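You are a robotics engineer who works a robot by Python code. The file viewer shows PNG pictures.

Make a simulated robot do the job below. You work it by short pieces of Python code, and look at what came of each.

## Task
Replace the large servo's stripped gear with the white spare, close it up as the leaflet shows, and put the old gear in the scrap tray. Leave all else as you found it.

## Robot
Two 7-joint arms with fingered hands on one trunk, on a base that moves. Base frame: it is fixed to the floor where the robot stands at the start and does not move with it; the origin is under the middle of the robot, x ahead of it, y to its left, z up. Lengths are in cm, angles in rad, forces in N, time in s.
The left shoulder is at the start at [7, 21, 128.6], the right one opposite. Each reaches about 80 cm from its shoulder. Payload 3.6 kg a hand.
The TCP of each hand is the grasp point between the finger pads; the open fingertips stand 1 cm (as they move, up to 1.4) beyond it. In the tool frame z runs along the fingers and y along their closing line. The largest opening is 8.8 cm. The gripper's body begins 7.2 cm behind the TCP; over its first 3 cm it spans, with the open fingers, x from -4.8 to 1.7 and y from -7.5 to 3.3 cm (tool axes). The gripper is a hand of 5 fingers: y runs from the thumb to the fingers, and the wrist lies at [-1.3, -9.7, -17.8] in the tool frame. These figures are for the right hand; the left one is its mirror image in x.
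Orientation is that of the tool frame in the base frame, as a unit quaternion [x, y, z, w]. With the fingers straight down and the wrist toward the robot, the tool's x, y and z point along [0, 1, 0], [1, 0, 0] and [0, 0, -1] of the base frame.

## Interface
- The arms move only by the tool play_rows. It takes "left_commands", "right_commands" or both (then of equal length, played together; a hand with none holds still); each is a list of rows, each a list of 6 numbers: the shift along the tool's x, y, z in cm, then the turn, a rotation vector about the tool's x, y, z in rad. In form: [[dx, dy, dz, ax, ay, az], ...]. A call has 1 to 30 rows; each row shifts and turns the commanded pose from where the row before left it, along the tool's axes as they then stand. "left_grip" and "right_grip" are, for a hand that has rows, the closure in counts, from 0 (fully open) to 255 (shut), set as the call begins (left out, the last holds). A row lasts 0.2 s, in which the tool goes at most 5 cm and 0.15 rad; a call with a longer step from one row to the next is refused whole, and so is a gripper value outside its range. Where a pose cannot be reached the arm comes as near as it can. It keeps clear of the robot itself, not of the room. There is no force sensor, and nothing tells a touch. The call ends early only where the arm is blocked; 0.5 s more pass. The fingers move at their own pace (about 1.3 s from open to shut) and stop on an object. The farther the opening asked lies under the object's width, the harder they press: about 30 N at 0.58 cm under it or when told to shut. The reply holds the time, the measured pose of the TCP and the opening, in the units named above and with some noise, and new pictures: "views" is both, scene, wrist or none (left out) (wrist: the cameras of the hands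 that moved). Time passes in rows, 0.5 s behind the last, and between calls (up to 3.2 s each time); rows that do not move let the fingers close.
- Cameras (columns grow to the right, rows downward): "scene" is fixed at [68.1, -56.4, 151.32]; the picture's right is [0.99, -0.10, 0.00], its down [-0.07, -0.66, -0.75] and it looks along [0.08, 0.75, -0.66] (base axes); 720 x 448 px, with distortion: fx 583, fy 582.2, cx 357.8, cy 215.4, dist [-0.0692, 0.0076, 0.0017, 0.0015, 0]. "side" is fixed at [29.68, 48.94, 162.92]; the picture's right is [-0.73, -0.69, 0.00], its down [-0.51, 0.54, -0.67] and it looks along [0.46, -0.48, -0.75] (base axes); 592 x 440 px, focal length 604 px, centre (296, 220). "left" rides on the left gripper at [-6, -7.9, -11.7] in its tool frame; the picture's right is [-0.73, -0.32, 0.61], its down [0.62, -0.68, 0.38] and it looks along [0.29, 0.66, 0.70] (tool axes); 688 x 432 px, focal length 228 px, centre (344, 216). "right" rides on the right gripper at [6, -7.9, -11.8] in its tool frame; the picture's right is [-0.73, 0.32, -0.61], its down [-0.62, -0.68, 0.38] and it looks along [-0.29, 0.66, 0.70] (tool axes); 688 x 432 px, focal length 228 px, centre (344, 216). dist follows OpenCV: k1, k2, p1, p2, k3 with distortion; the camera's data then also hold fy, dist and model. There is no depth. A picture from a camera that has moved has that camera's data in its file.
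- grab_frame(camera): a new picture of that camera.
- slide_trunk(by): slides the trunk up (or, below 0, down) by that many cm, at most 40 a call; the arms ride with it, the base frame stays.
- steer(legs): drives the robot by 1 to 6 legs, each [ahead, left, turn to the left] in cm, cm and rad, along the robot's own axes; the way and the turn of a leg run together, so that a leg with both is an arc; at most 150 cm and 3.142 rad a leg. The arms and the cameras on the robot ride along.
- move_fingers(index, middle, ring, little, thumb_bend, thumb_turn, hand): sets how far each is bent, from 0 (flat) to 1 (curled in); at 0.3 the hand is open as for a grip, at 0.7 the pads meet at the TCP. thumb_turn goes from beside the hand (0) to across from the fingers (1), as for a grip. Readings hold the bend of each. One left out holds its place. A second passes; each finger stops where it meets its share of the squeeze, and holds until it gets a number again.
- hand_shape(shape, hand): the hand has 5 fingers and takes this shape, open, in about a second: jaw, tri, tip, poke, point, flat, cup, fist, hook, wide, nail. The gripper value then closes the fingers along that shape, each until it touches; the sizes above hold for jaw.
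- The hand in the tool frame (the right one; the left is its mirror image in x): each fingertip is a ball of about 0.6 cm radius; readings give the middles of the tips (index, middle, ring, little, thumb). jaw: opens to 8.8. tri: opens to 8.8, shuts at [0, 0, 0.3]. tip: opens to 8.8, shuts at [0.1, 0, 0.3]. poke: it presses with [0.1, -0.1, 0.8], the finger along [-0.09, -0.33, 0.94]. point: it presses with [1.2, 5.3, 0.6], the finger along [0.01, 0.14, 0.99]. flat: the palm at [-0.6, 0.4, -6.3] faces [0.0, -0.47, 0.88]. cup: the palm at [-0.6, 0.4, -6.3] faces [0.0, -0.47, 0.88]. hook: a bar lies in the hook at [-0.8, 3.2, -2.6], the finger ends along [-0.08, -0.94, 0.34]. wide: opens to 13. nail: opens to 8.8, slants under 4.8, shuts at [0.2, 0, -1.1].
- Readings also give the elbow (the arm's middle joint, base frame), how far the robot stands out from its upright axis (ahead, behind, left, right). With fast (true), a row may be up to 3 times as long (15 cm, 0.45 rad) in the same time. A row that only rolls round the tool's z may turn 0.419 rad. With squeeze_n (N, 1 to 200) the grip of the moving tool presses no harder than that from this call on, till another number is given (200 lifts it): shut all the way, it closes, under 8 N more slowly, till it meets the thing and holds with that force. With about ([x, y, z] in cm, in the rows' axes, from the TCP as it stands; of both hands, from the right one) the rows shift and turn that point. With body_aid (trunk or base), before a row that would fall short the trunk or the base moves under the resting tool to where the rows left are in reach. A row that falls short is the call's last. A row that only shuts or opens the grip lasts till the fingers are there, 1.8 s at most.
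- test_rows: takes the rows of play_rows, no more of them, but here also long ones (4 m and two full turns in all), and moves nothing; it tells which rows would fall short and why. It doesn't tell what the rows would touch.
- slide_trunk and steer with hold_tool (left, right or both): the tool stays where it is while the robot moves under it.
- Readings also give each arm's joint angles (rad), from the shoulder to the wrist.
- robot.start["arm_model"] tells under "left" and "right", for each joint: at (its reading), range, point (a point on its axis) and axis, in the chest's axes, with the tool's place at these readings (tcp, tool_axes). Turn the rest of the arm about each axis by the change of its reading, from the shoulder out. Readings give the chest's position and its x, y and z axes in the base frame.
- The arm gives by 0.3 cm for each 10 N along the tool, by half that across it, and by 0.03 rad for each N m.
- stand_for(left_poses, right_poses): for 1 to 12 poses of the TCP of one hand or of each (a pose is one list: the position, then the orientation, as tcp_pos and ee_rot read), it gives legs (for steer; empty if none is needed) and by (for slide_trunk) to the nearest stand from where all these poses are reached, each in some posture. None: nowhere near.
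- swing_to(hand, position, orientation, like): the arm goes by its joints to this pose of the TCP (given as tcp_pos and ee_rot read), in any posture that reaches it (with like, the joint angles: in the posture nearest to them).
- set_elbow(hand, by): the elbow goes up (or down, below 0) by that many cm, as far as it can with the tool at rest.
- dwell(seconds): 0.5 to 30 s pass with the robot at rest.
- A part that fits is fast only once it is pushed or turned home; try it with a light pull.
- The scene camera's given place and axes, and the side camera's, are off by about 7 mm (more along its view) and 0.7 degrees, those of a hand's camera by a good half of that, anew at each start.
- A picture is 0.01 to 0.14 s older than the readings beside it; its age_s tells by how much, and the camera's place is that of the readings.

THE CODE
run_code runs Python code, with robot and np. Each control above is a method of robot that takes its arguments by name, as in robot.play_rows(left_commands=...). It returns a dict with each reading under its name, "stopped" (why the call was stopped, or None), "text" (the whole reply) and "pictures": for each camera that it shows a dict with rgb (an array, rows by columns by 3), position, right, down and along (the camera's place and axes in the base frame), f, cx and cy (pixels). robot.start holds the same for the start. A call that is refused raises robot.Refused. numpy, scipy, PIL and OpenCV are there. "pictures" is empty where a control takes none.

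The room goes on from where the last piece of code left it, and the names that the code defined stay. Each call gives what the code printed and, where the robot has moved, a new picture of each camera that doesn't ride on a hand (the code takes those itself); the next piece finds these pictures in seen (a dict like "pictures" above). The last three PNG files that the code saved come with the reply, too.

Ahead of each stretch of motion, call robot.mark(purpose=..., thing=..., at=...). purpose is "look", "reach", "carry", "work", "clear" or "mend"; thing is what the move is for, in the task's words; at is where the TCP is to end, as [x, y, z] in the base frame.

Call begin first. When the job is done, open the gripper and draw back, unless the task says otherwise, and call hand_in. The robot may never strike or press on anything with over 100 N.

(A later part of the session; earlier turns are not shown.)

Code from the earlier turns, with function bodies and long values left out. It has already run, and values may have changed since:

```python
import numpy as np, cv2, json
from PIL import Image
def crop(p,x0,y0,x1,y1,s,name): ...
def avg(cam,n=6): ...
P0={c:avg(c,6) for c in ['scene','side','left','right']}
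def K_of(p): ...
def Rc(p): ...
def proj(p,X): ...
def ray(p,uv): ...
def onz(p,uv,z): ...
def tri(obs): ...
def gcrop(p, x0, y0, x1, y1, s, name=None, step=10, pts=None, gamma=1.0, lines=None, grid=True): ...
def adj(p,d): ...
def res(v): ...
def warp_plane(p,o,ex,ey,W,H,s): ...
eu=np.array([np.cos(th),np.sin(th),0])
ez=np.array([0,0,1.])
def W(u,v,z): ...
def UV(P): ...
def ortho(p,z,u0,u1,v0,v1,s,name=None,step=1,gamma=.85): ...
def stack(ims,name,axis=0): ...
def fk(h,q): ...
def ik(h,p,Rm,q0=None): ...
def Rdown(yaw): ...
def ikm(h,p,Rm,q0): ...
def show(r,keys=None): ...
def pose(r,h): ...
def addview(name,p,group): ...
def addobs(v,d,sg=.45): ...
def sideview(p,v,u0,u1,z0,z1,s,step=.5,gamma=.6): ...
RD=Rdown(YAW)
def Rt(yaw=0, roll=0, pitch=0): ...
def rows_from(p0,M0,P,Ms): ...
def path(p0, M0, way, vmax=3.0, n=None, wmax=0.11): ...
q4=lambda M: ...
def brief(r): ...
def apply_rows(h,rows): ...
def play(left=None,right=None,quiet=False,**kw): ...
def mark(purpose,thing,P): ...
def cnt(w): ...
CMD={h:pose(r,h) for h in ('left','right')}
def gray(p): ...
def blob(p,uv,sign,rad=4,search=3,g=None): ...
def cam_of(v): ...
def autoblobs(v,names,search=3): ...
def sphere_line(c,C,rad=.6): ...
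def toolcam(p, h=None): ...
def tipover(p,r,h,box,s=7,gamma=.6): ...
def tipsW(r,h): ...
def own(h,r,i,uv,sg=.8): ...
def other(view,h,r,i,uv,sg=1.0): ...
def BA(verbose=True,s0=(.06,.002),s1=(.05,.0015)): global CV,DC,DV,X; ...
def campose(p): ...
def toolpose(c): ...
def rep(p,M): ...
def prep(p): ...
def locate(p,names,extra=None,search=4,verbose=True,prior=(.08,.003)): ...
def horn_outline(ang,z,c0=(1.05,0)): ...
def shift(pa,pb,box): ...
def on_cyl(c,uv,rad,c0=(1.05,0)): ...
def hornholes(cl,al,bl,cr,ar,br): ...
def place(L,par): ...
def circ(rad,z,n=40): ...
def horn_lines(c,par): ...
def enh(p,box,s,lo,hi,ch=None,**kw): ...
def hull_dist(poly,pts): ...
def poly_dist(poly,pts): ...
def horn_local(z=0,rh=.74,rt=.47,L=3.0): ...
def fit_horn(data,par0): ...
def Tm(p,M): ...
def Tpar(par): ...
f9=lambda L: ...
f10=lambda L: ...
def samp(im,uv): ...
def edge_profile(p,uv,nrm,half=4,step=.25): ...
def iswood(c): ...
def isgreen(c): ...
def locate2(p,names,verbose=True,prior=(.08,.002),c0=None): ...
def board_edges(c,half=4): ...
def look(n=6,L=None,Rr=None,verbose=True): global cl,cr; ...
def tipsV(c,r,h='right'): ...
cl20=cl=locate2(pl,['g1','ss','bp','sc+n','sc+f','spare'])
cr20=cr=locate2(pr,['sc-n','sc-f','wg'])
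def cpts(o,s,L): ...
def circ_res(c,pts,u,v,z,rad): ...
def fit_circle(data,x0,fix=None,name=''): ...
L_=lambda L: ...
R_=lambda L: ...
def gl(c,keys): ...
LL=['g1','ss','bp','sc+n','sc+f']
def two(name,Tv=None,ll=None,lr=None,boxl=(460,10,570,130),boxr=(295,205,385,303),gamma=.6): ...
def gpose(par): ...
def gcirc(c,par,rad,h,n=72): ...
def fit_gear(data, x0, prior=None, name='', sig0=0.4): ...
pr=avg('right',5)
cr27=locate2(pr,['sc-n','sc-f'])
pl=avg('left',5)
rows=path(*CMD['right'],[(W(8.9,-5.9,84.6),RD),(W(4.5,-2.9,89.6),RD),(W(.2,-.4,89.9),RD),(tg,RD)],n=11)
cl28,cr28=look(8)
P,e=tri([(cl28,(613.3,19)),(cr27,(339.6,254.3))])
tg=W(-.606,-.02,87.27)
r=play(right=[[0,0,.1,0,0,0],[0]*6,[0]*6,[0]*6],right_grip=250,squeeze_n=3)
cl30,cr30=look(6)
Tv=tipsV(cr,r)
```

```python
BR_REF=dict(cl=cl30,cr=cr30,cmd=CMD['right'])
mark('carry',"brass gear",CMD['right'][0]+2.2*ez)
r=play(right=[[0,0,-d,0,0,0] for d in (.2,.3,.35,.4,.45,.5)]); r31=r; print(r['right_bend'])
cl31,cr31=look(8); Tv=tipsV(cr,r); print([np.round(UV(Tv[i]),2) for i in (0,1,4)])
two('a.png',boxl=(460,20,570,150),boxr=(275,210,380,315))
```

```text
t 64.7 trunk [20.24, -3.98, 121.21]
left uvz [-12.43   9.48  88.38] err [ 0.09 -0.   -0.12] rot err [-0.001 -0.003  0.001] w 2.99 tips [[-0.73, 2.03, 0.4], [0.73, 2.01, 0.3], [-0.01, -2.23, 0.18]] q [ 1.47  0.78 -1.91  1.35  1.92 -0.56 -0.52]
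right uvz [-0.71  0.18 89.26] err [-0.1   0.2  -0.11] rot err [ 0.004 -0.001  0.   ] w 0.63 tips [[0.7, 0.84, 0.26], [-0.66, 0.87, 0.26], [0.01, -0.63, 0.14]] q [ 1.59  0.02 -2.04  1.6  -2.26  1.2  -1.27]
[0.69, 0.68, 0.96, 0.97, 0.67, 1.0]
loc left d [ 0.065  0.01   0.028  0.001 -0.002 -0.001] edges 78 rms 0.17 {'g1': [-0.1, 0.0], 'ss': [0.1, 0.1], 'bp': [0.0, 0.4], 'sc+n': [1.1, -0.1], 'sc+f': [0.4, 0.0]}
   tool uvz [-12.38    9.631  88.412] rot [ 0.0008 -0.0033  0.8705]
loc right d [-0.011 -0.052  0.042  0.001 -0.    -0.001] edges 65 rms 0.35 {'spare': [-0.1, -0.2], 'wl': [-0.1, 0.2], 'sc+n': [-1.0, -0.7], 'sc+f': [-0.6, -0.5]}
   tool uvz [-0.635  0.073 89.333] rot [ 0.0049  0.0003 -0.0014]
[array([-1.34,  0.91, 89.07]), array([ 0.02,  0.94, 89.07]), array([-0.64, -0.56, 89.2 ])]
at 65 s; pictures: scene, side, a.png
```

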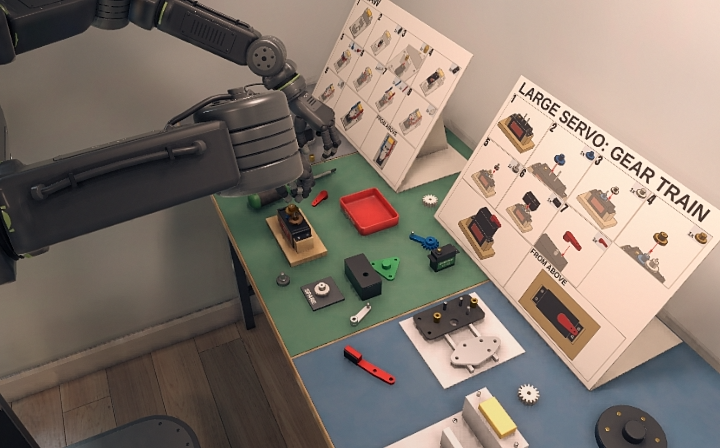

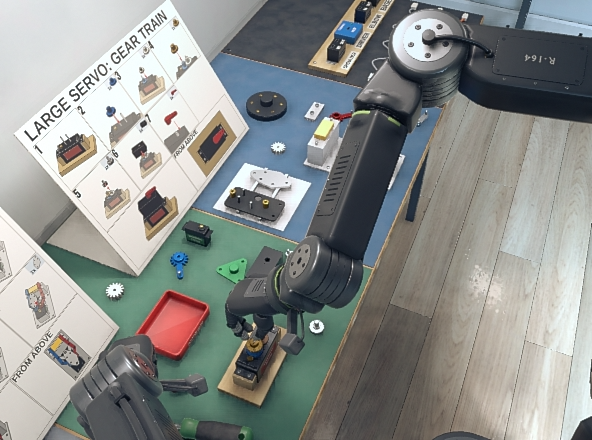

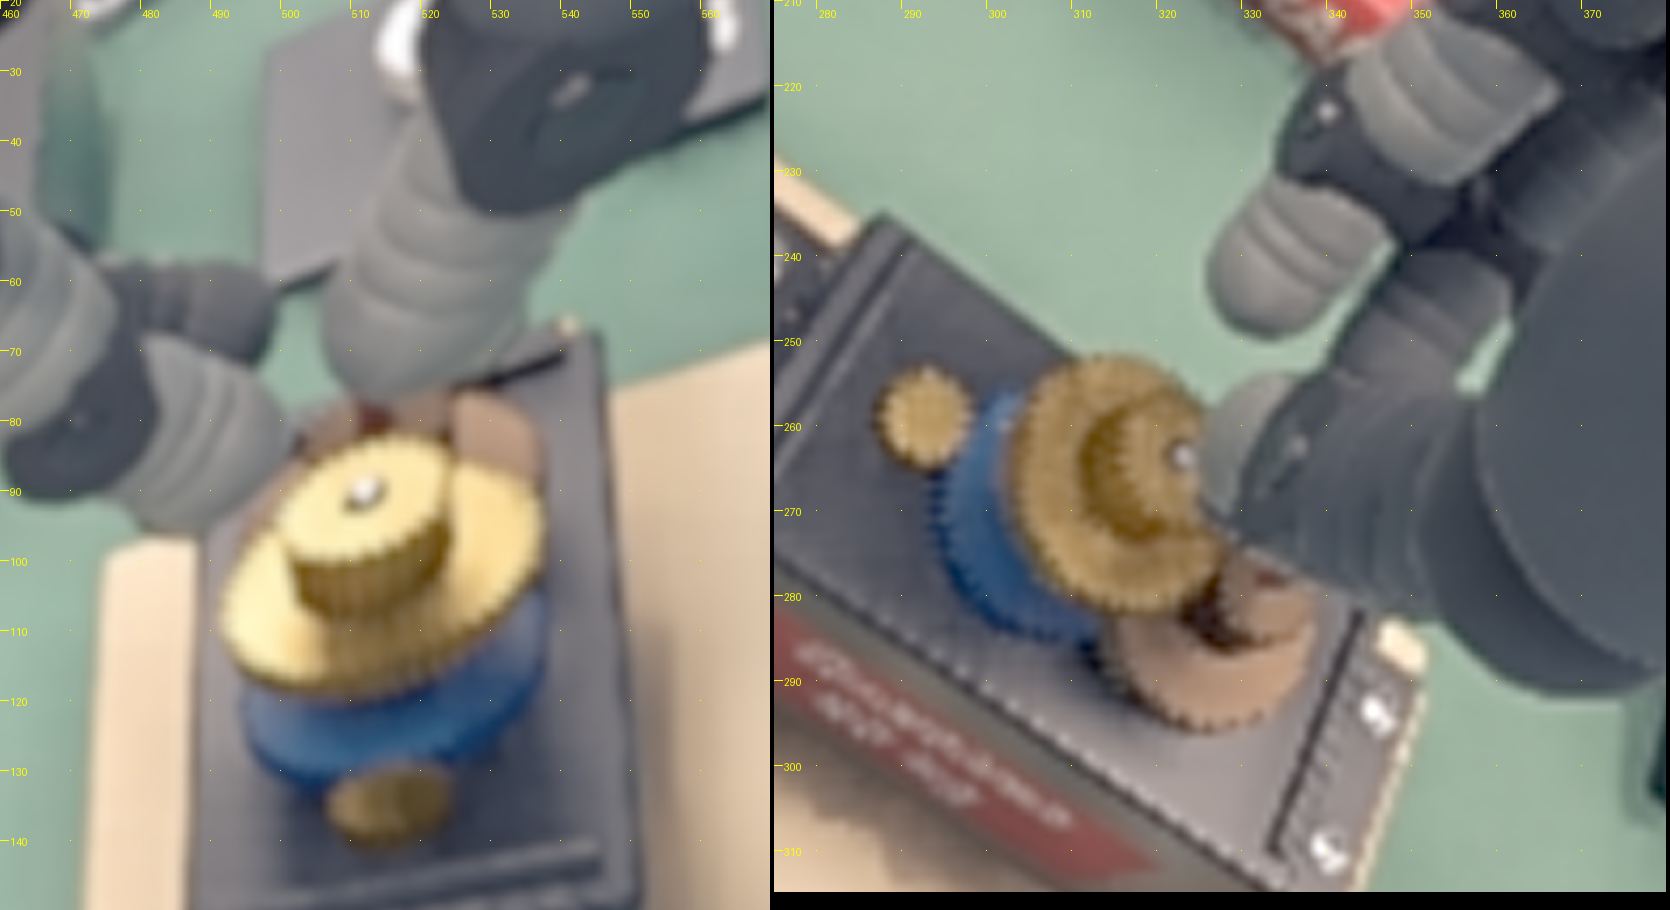

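```python
pv,Mv=toolpose(cr31); print(rep(*CMD['right']))
tg=W(-.61,0,86.42)   # the arm ends about 0.1 above its aim on the way down
mark('mend',"brass gear",tg)
rows=path(*CMD['right'],[(tg,RD)],n=6)
r=play(right=rows,right_grip=cnt(3.6)); r32=r
cl32,cr32=look(6); Tv=tipsV(cr,r); print([np.round(UV(Tv[i]),2) for i in (0,1,4)])
two('a.png',Tv,boxl=(455,40,575,155),boxr=(295,210,390,310))
```

```text
uvz [-0.606 -0.02  89.37 ] rot [0. 0. 0.]
t 66.5 trunk [20.24, -3.98, 121.21]
left uvz [-12.43   9.48  88.39] err [ 0.09 -0.   -0.11] rot err [-0.001 -0.003  0.001] w 2.99 tips [[-0.73, 2.03, 0.4], [0.73, 2.01, 0.3], [-0.01, -2.23, 0.18]] q [ 1.47  0.78 -1.91  1.35  1.92 -0.56 -0.52]
right uvz [-0.73  0.04 86.48] err [-0.12  0.04  0.06] rot err [0.006 0.001 0.   ] w 3.52 tips [[0.68, 2.49, 0.26], [-0.7, 2.37, 0.31], [-0.07, -2.45, 0.17]] q [ 1.53 -0.   -2.08  1.54 -2.31  1.17 -1.25]
loc left d [ 0.071  0.007  0.026  0.001 -0.002 -0.001] edges 64 rms 0.2 {'g1': [0.0, -0.1], 'ss': [-0.1, 0.2], 'bp': [0.1, 0.4], 'sc+n': [1.2, -0.1], 'sc+f': [0.4, -0.3]}
   tool uvz [-12.38    9.623  88.408] rot [ 0.001  -0.0034  0.87  ]
loc right d [ 0.14  -0.095 -0.056  0.    -0.002  0.   ] edges 61 rms 0.22 {'spare': [0.1, -0.0], 'wl': [-0.2, 0.0], 'sc+n': [-0.8, -0.6], 'sc+f': [-0.6, -0.5]}
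   tool uvz [-0.732  0.034 86.428] rot [ 0.0063 -0.0013 -0.0002]
[array([-1.41,  2.52, 86.15]), array([-0.03,  2.4 , 86.1 ]), array([-0.66, -2.42, 86.27])]
at 67 s; pictures: scene, side, a.png
```

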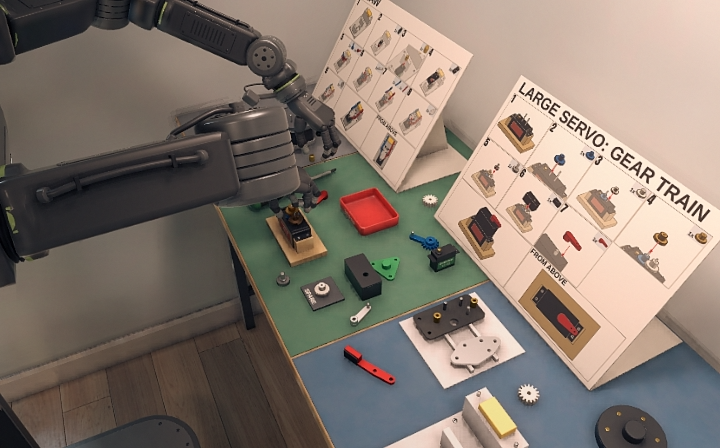

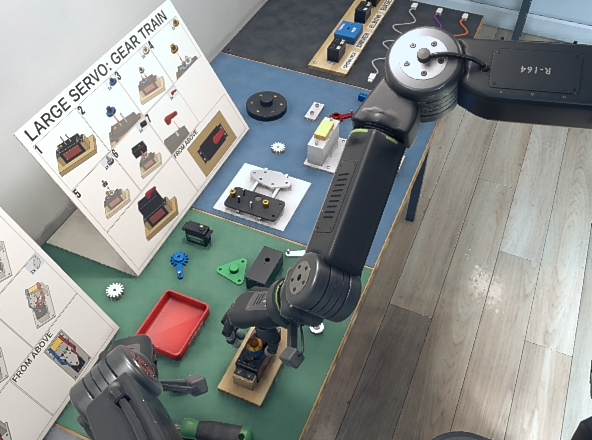

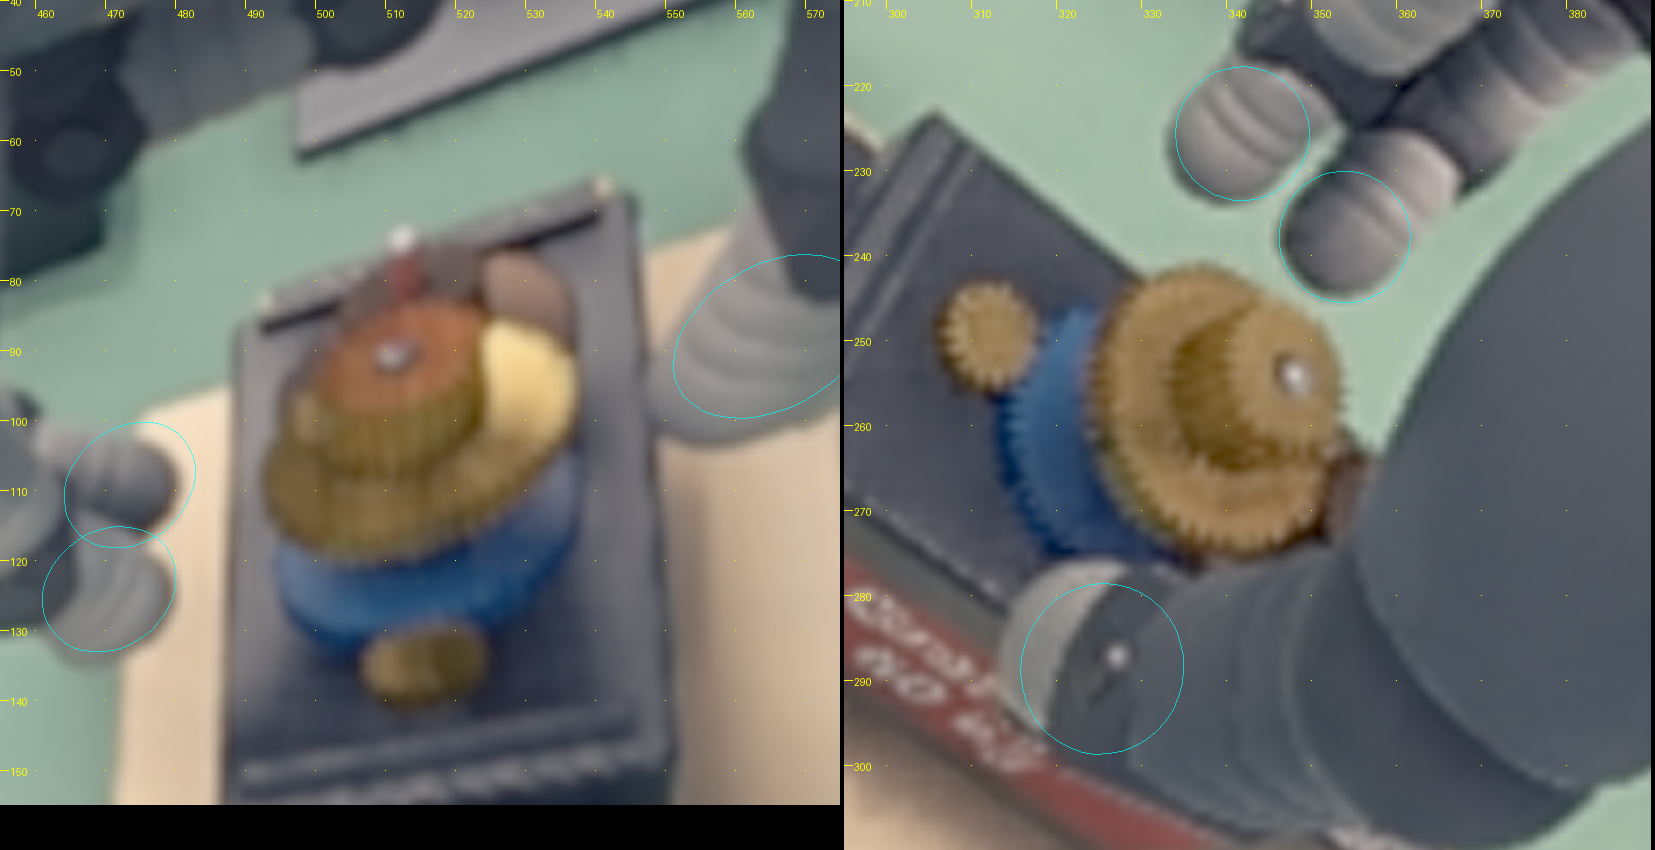

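```python
mark('reach',"brass gear",CMD['right'][0]+.1*eu)
r=play(right=[[-.1,0,0,0,0,0]]+[[0]*6]*3,right_grip=250,squeeze_n=5); r33=r; print(r['right_bend'])
cl33,cr33=look(6); Tv=tipsV(cr,r); print([np.round(UV(Tv[i]),2) for i in (0,1,4)])
two('a.png',Tv,boxl=(455,40,575,155),boxr=(295,210,390,310))
```

```text
t 67.9 trunk [20.21, -3.99, 121.21]
left uvz [-12.42   9.46  88.4 ] err [ 0.11 -0.03 -0.1 ] rot err [-0.001 -0.003  0.001] w 2.99 tips [[-0.73, 2.03, 0.4], [0.73, 2.01, 0.3], [-0.01, -2.23, 0.18]] q [ 1.47  0.78 -1.91  1.35  1.92 -0.56 -0.52]
right uvz [-0.59  0.03 86.47] err [-0.08  0.03  0.05] rot err [0.006 0.001 0.   ] w 1.53 tips [[0.8, 1.24, 0.35], [-0.73, 1.27, 0.39], [-0.05, -1.71, 0.39]] q [ 1.53  0.   -2.08  1.55 -2.31  1.17 -1.25]
[0.64, 0.64, 0.97, 0.98, 0.61, 1.0]
loc left d [ 0.053  0.009  0.043  0.001 -0.002 -0.001] edges 64 rms 0.18 {'g1': [0.1, -0.1], 'ss': [0.0, 0.1], 'bp': [0.1, 0.3], 'sc+n': [0.9, -0.2], 'sc+f': [0.0, -0.3]}
   tool uvz [-12.367   9.617  88.42 ] rot [ 0.0007 -0.0031  0.8708]
loc right d [-0.026 -0.051 -0.066  0.001 -0.001  0.001] edges 61 rms 0.18 {'spare': [-0.0, -0.2], 'wl': [0.0, 0.2], 'sc+n': [-1.3, -0.8], 'sc+f': [-1.1, -0.4]}
   tool uvz [-0.631  0.086 86.444] rot [ 0.0079  0.0006 -0.    ]
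[array([-1.43,  1.32, 86.08]), array([ 0.1 ,  1.35, 86.04]), array([-0.58, -1.63, 86.07])]
at 68 s; pictures: scene, side, a.png
```

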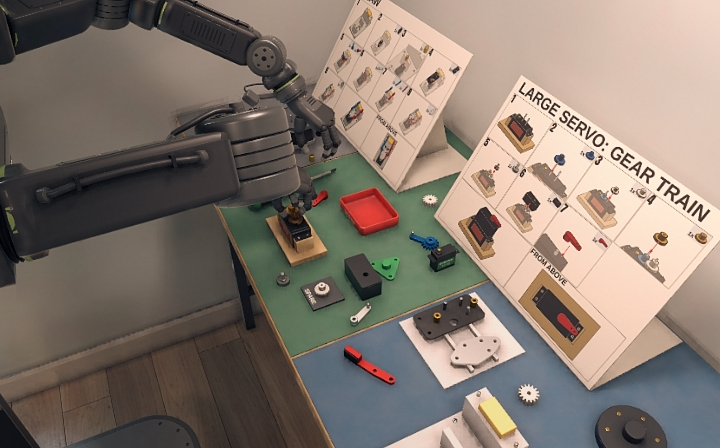

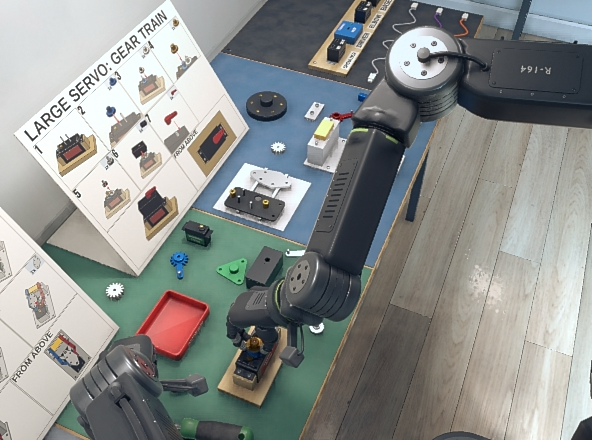

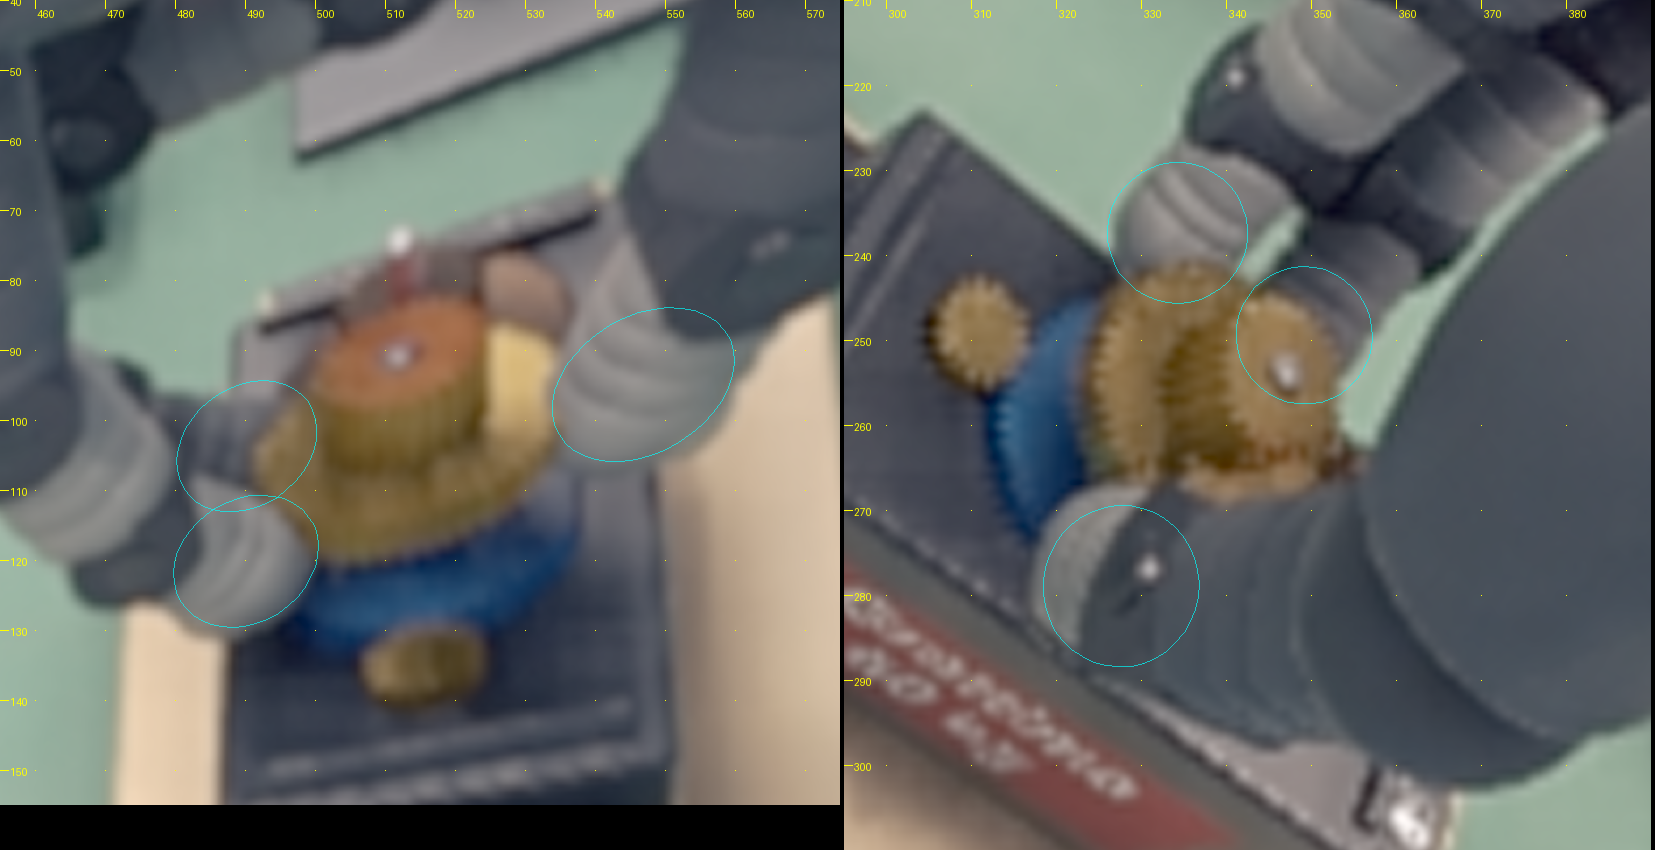

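```python
BR_REF=dict(cl=cl33,cr=cr33,cmd=CMD['right'],r=r33)
mark('carry',"brass gear",CMD['right'][0]+2.2*ez)
r=play(right=[[0,0,-d,0,0,0] for d in (.2,.3,.35,.4,.45,.5)]); r34=r; print(r['right_bend'])
cl34,cr34=look(8); Tv=tipsV(cr,r); print([np.round(UV(Tv[i]),2) for i in (0,1,4)])
two('a.png',boxl=(455,20,575,150),boxr=(275,210,380,315))
```

```text
t 69.8 trunk [20.24, -3.98, 121.21]
left uvz [-12.44   9.5   88.38] err [ 0.09  0.01 -0.12] rot err [ 0.    -0.004 -0.001] w 2.99 tips [[-0.73, 2.03, 0.4], [0.73, 2.01, 0.3], [-0.01, -2.23, 0.18]] q [ 1.47  0.78 -1.91  1.35  1.92 -0.56 -0.52]
right uvz [-0.58  0.12 88.58] err [-0.07  0.12 -0.04] rot err [0.006 0.001 0.   ] w 0.27 tips [[0.73, 0.69, 0.36], [-0.64, 0.75, 0.45], [-0.04, -0.85, 0.23]] q [ 1.57  0.02 -2.05  1.59 -2.28  1.19 -1.26]
[0.68, 0.68, 0.96, 0.97, 0.68, 1.0]
loc left d [ 0.071  0.002  0.019  0.001 -0.002 -0.001] edges 77 rms 0.18 {'g1': [0.0, -0.1], 'ss': [-0.1, 0.2], 'bp': [0.1, 0.2], 'sc+n': [0.9, -0.3], 'sc+f': [0.3, -0.3]}
   tool uvz [-12.374   9.62   88.417] rot [ 0.0009 -0.0032  0.8705]
loc right d [ 0.013 -0.005 -0.005  0.001 -0.     0.001] edges 66 rms 0.61 {'spare': [0.0, -0.0], 'wl': [-0.0, -0.0], 'sc+n': [-1.0, -0.8], 'sc+f': [-0.5, -0.2]}
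   tool uvz [-0.596  0.099 88.611] rot [ 0.0053  0.0017 -0.0013]
[array([-1.33,  0.79, 88.25]), array([ 0.04,  0.85, 88.16]), array([-0.56, -0.75, 88.39])]
at 70 s; pictures: scene, side, a.png
```

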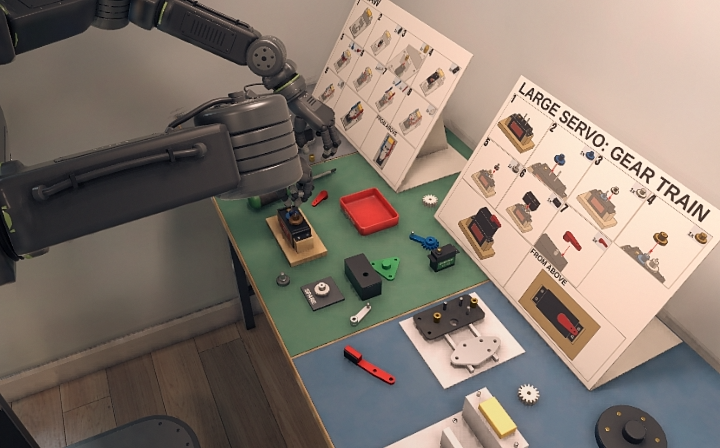

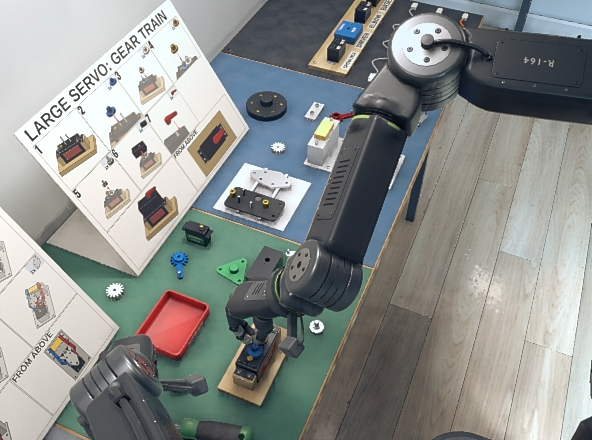

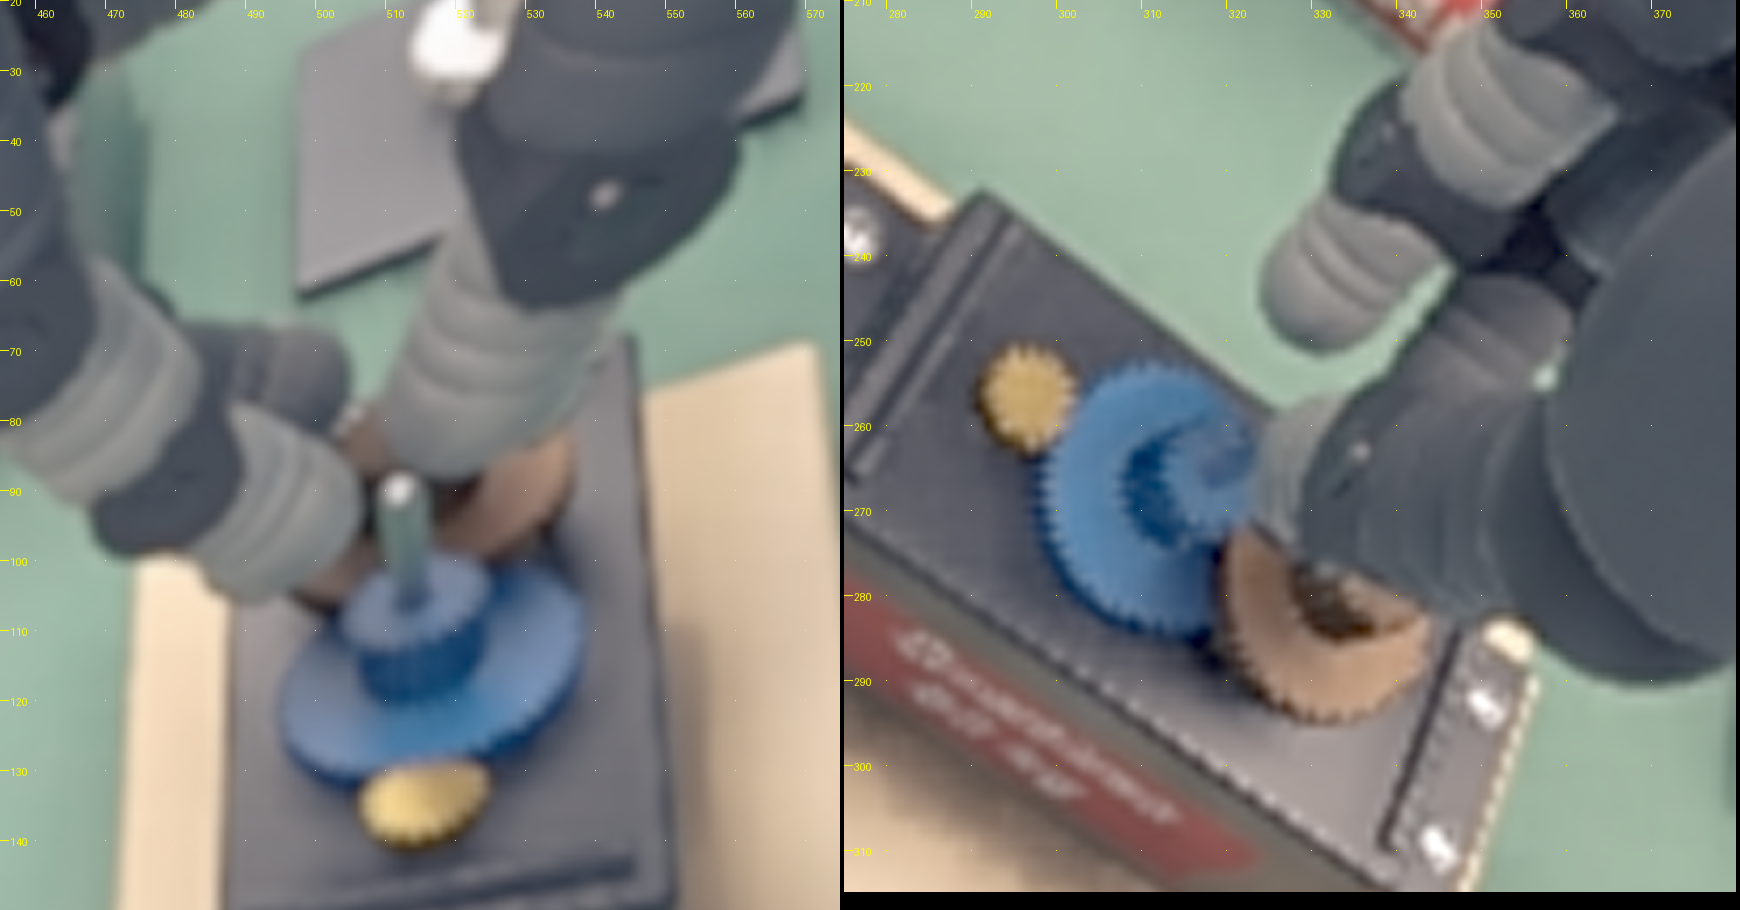

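```python
P34={c:avg(c,6) for c in ('side','scene')}
gcrop(cr,0,0,688,432,2,'a.png',step=50,gamma=.7); gcrop(cl,0,0,688,432,2,'b.png',step=50,gamma=.7)
stack([gcrop(P34['side'],170,260,340,420,4.5,gamma=.7),gcrop(P34['scene'],230,150,400,310,4.5,gamma=.7)],'c.png',1)
```

```text
at 70 s; pictures: a.png, b.png, c.png
```

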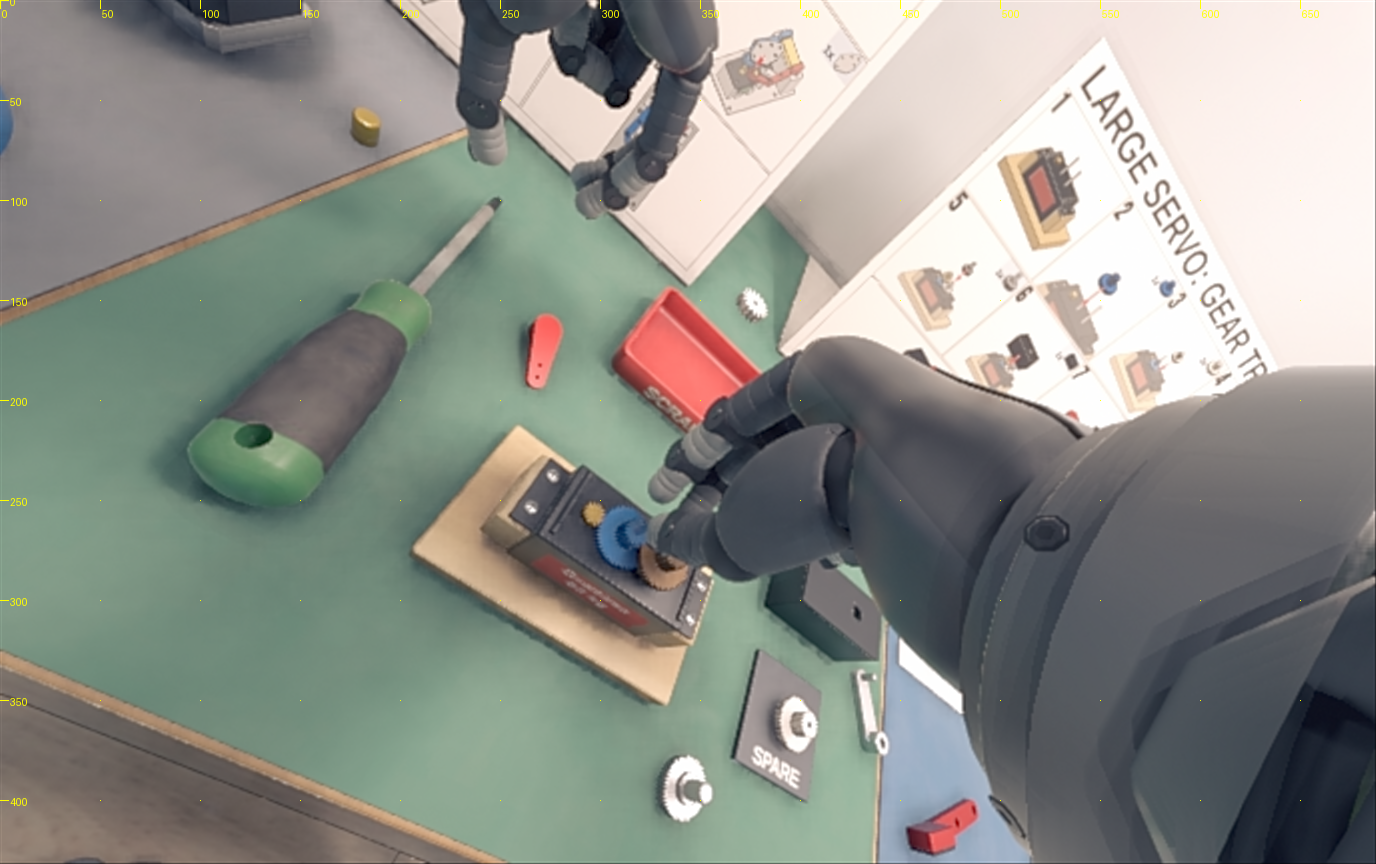

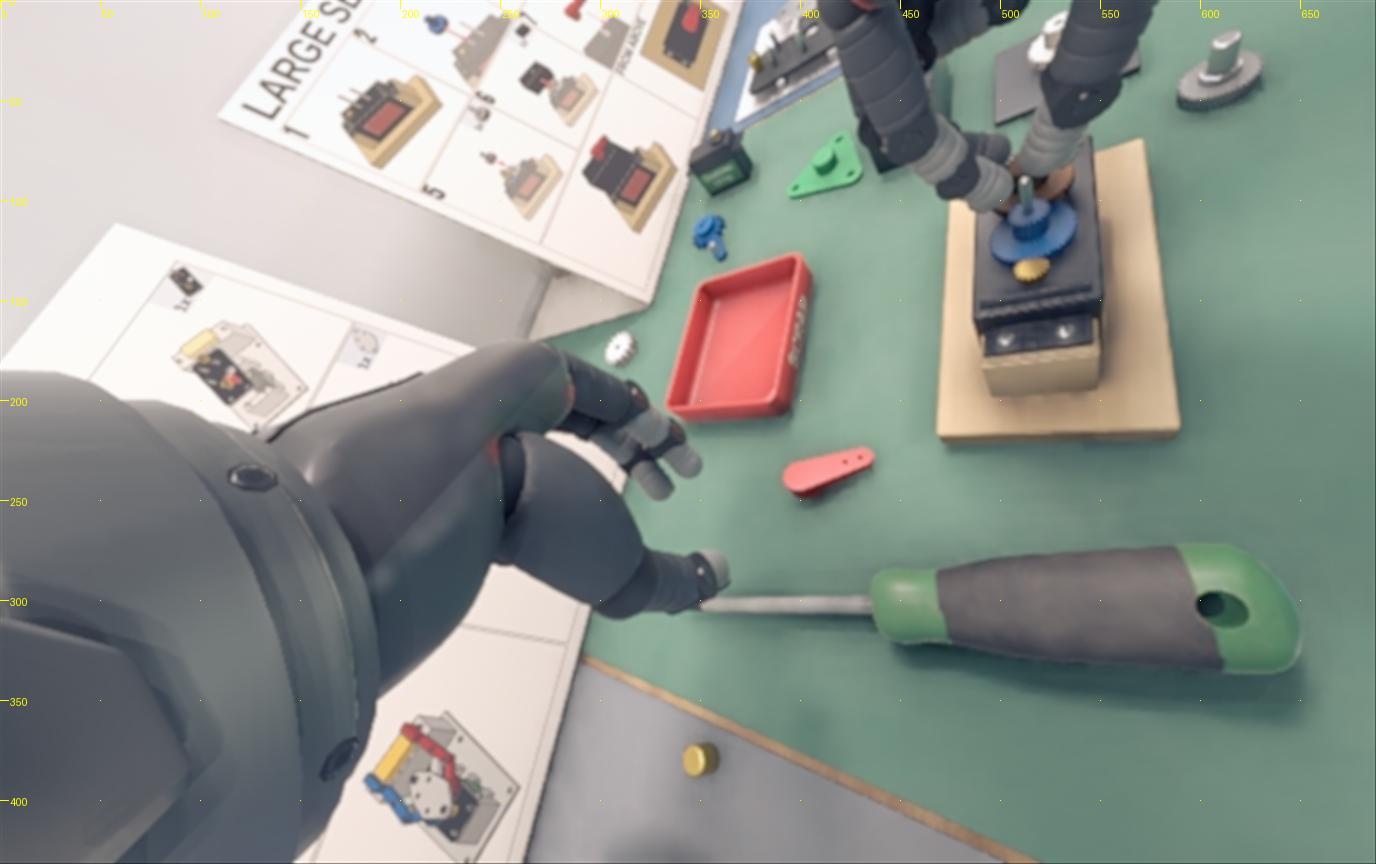

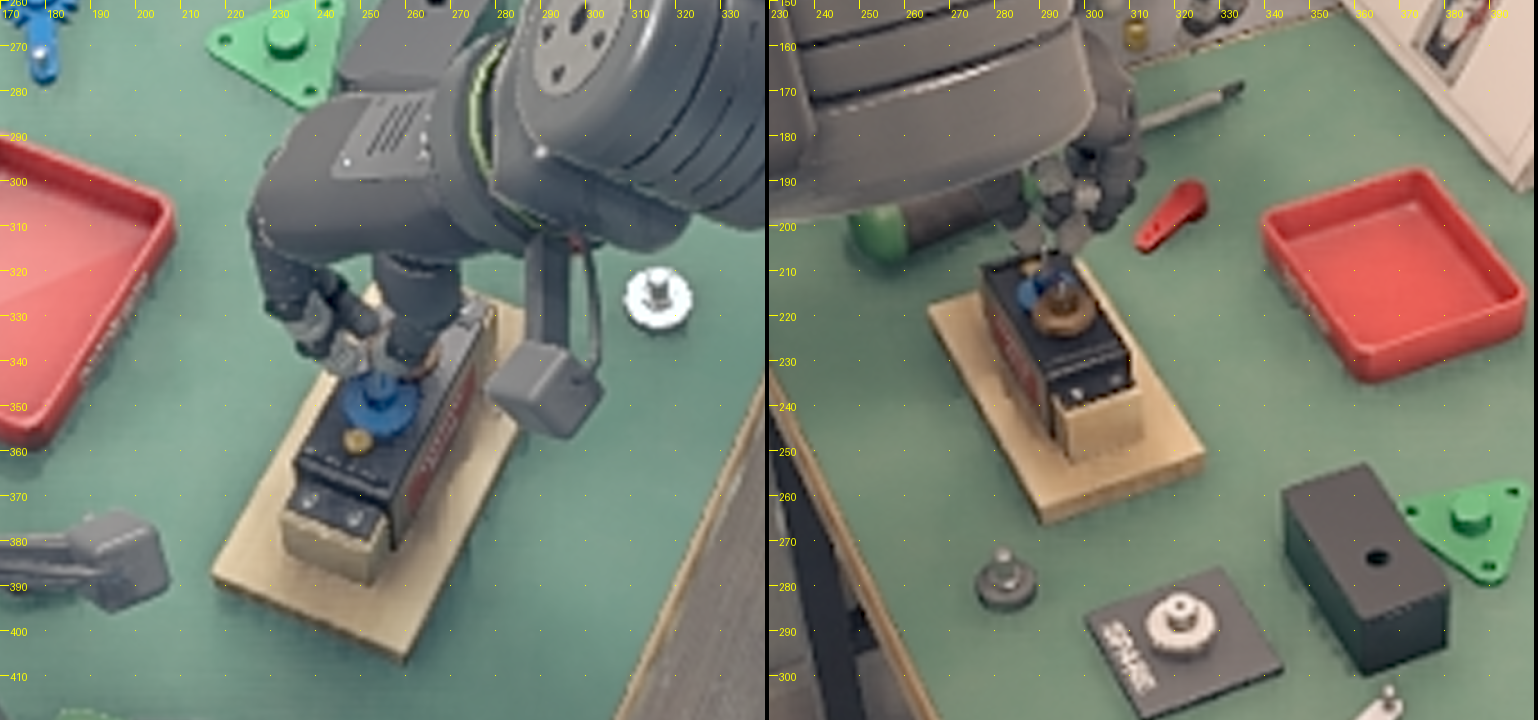

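```python
def diffim(a,b,k=4):
    A=a['rgbf'];B=b['rgbf']; g=np.median(B.reshape(-1,3)/np.maximum(A.reshape(-1,3),1),0); d=np.abs(A*g-B).max(2)
    return np.repeat(np.clip(d*k,0,255).astype(np.uint8)[...,None],3,2)
up=lambda im,s=2:cv2.resize(im,None,fx=s,fy=s,interpolation=cv2.INTER_CUBIC)
stack([up(P34['scene']['rgb']),up(diffim(P0['scene'],P34['scene']))],'a.png')
stack([up(P34['side']['rgb']),up(diffim(P0['side'],P34['side']))],'b.png')
Image.fromarray(up(diffim(cl33,cl34))).save('c.png')
```

```text
at 70 s; pictures: a.png, b.png, c.png
```

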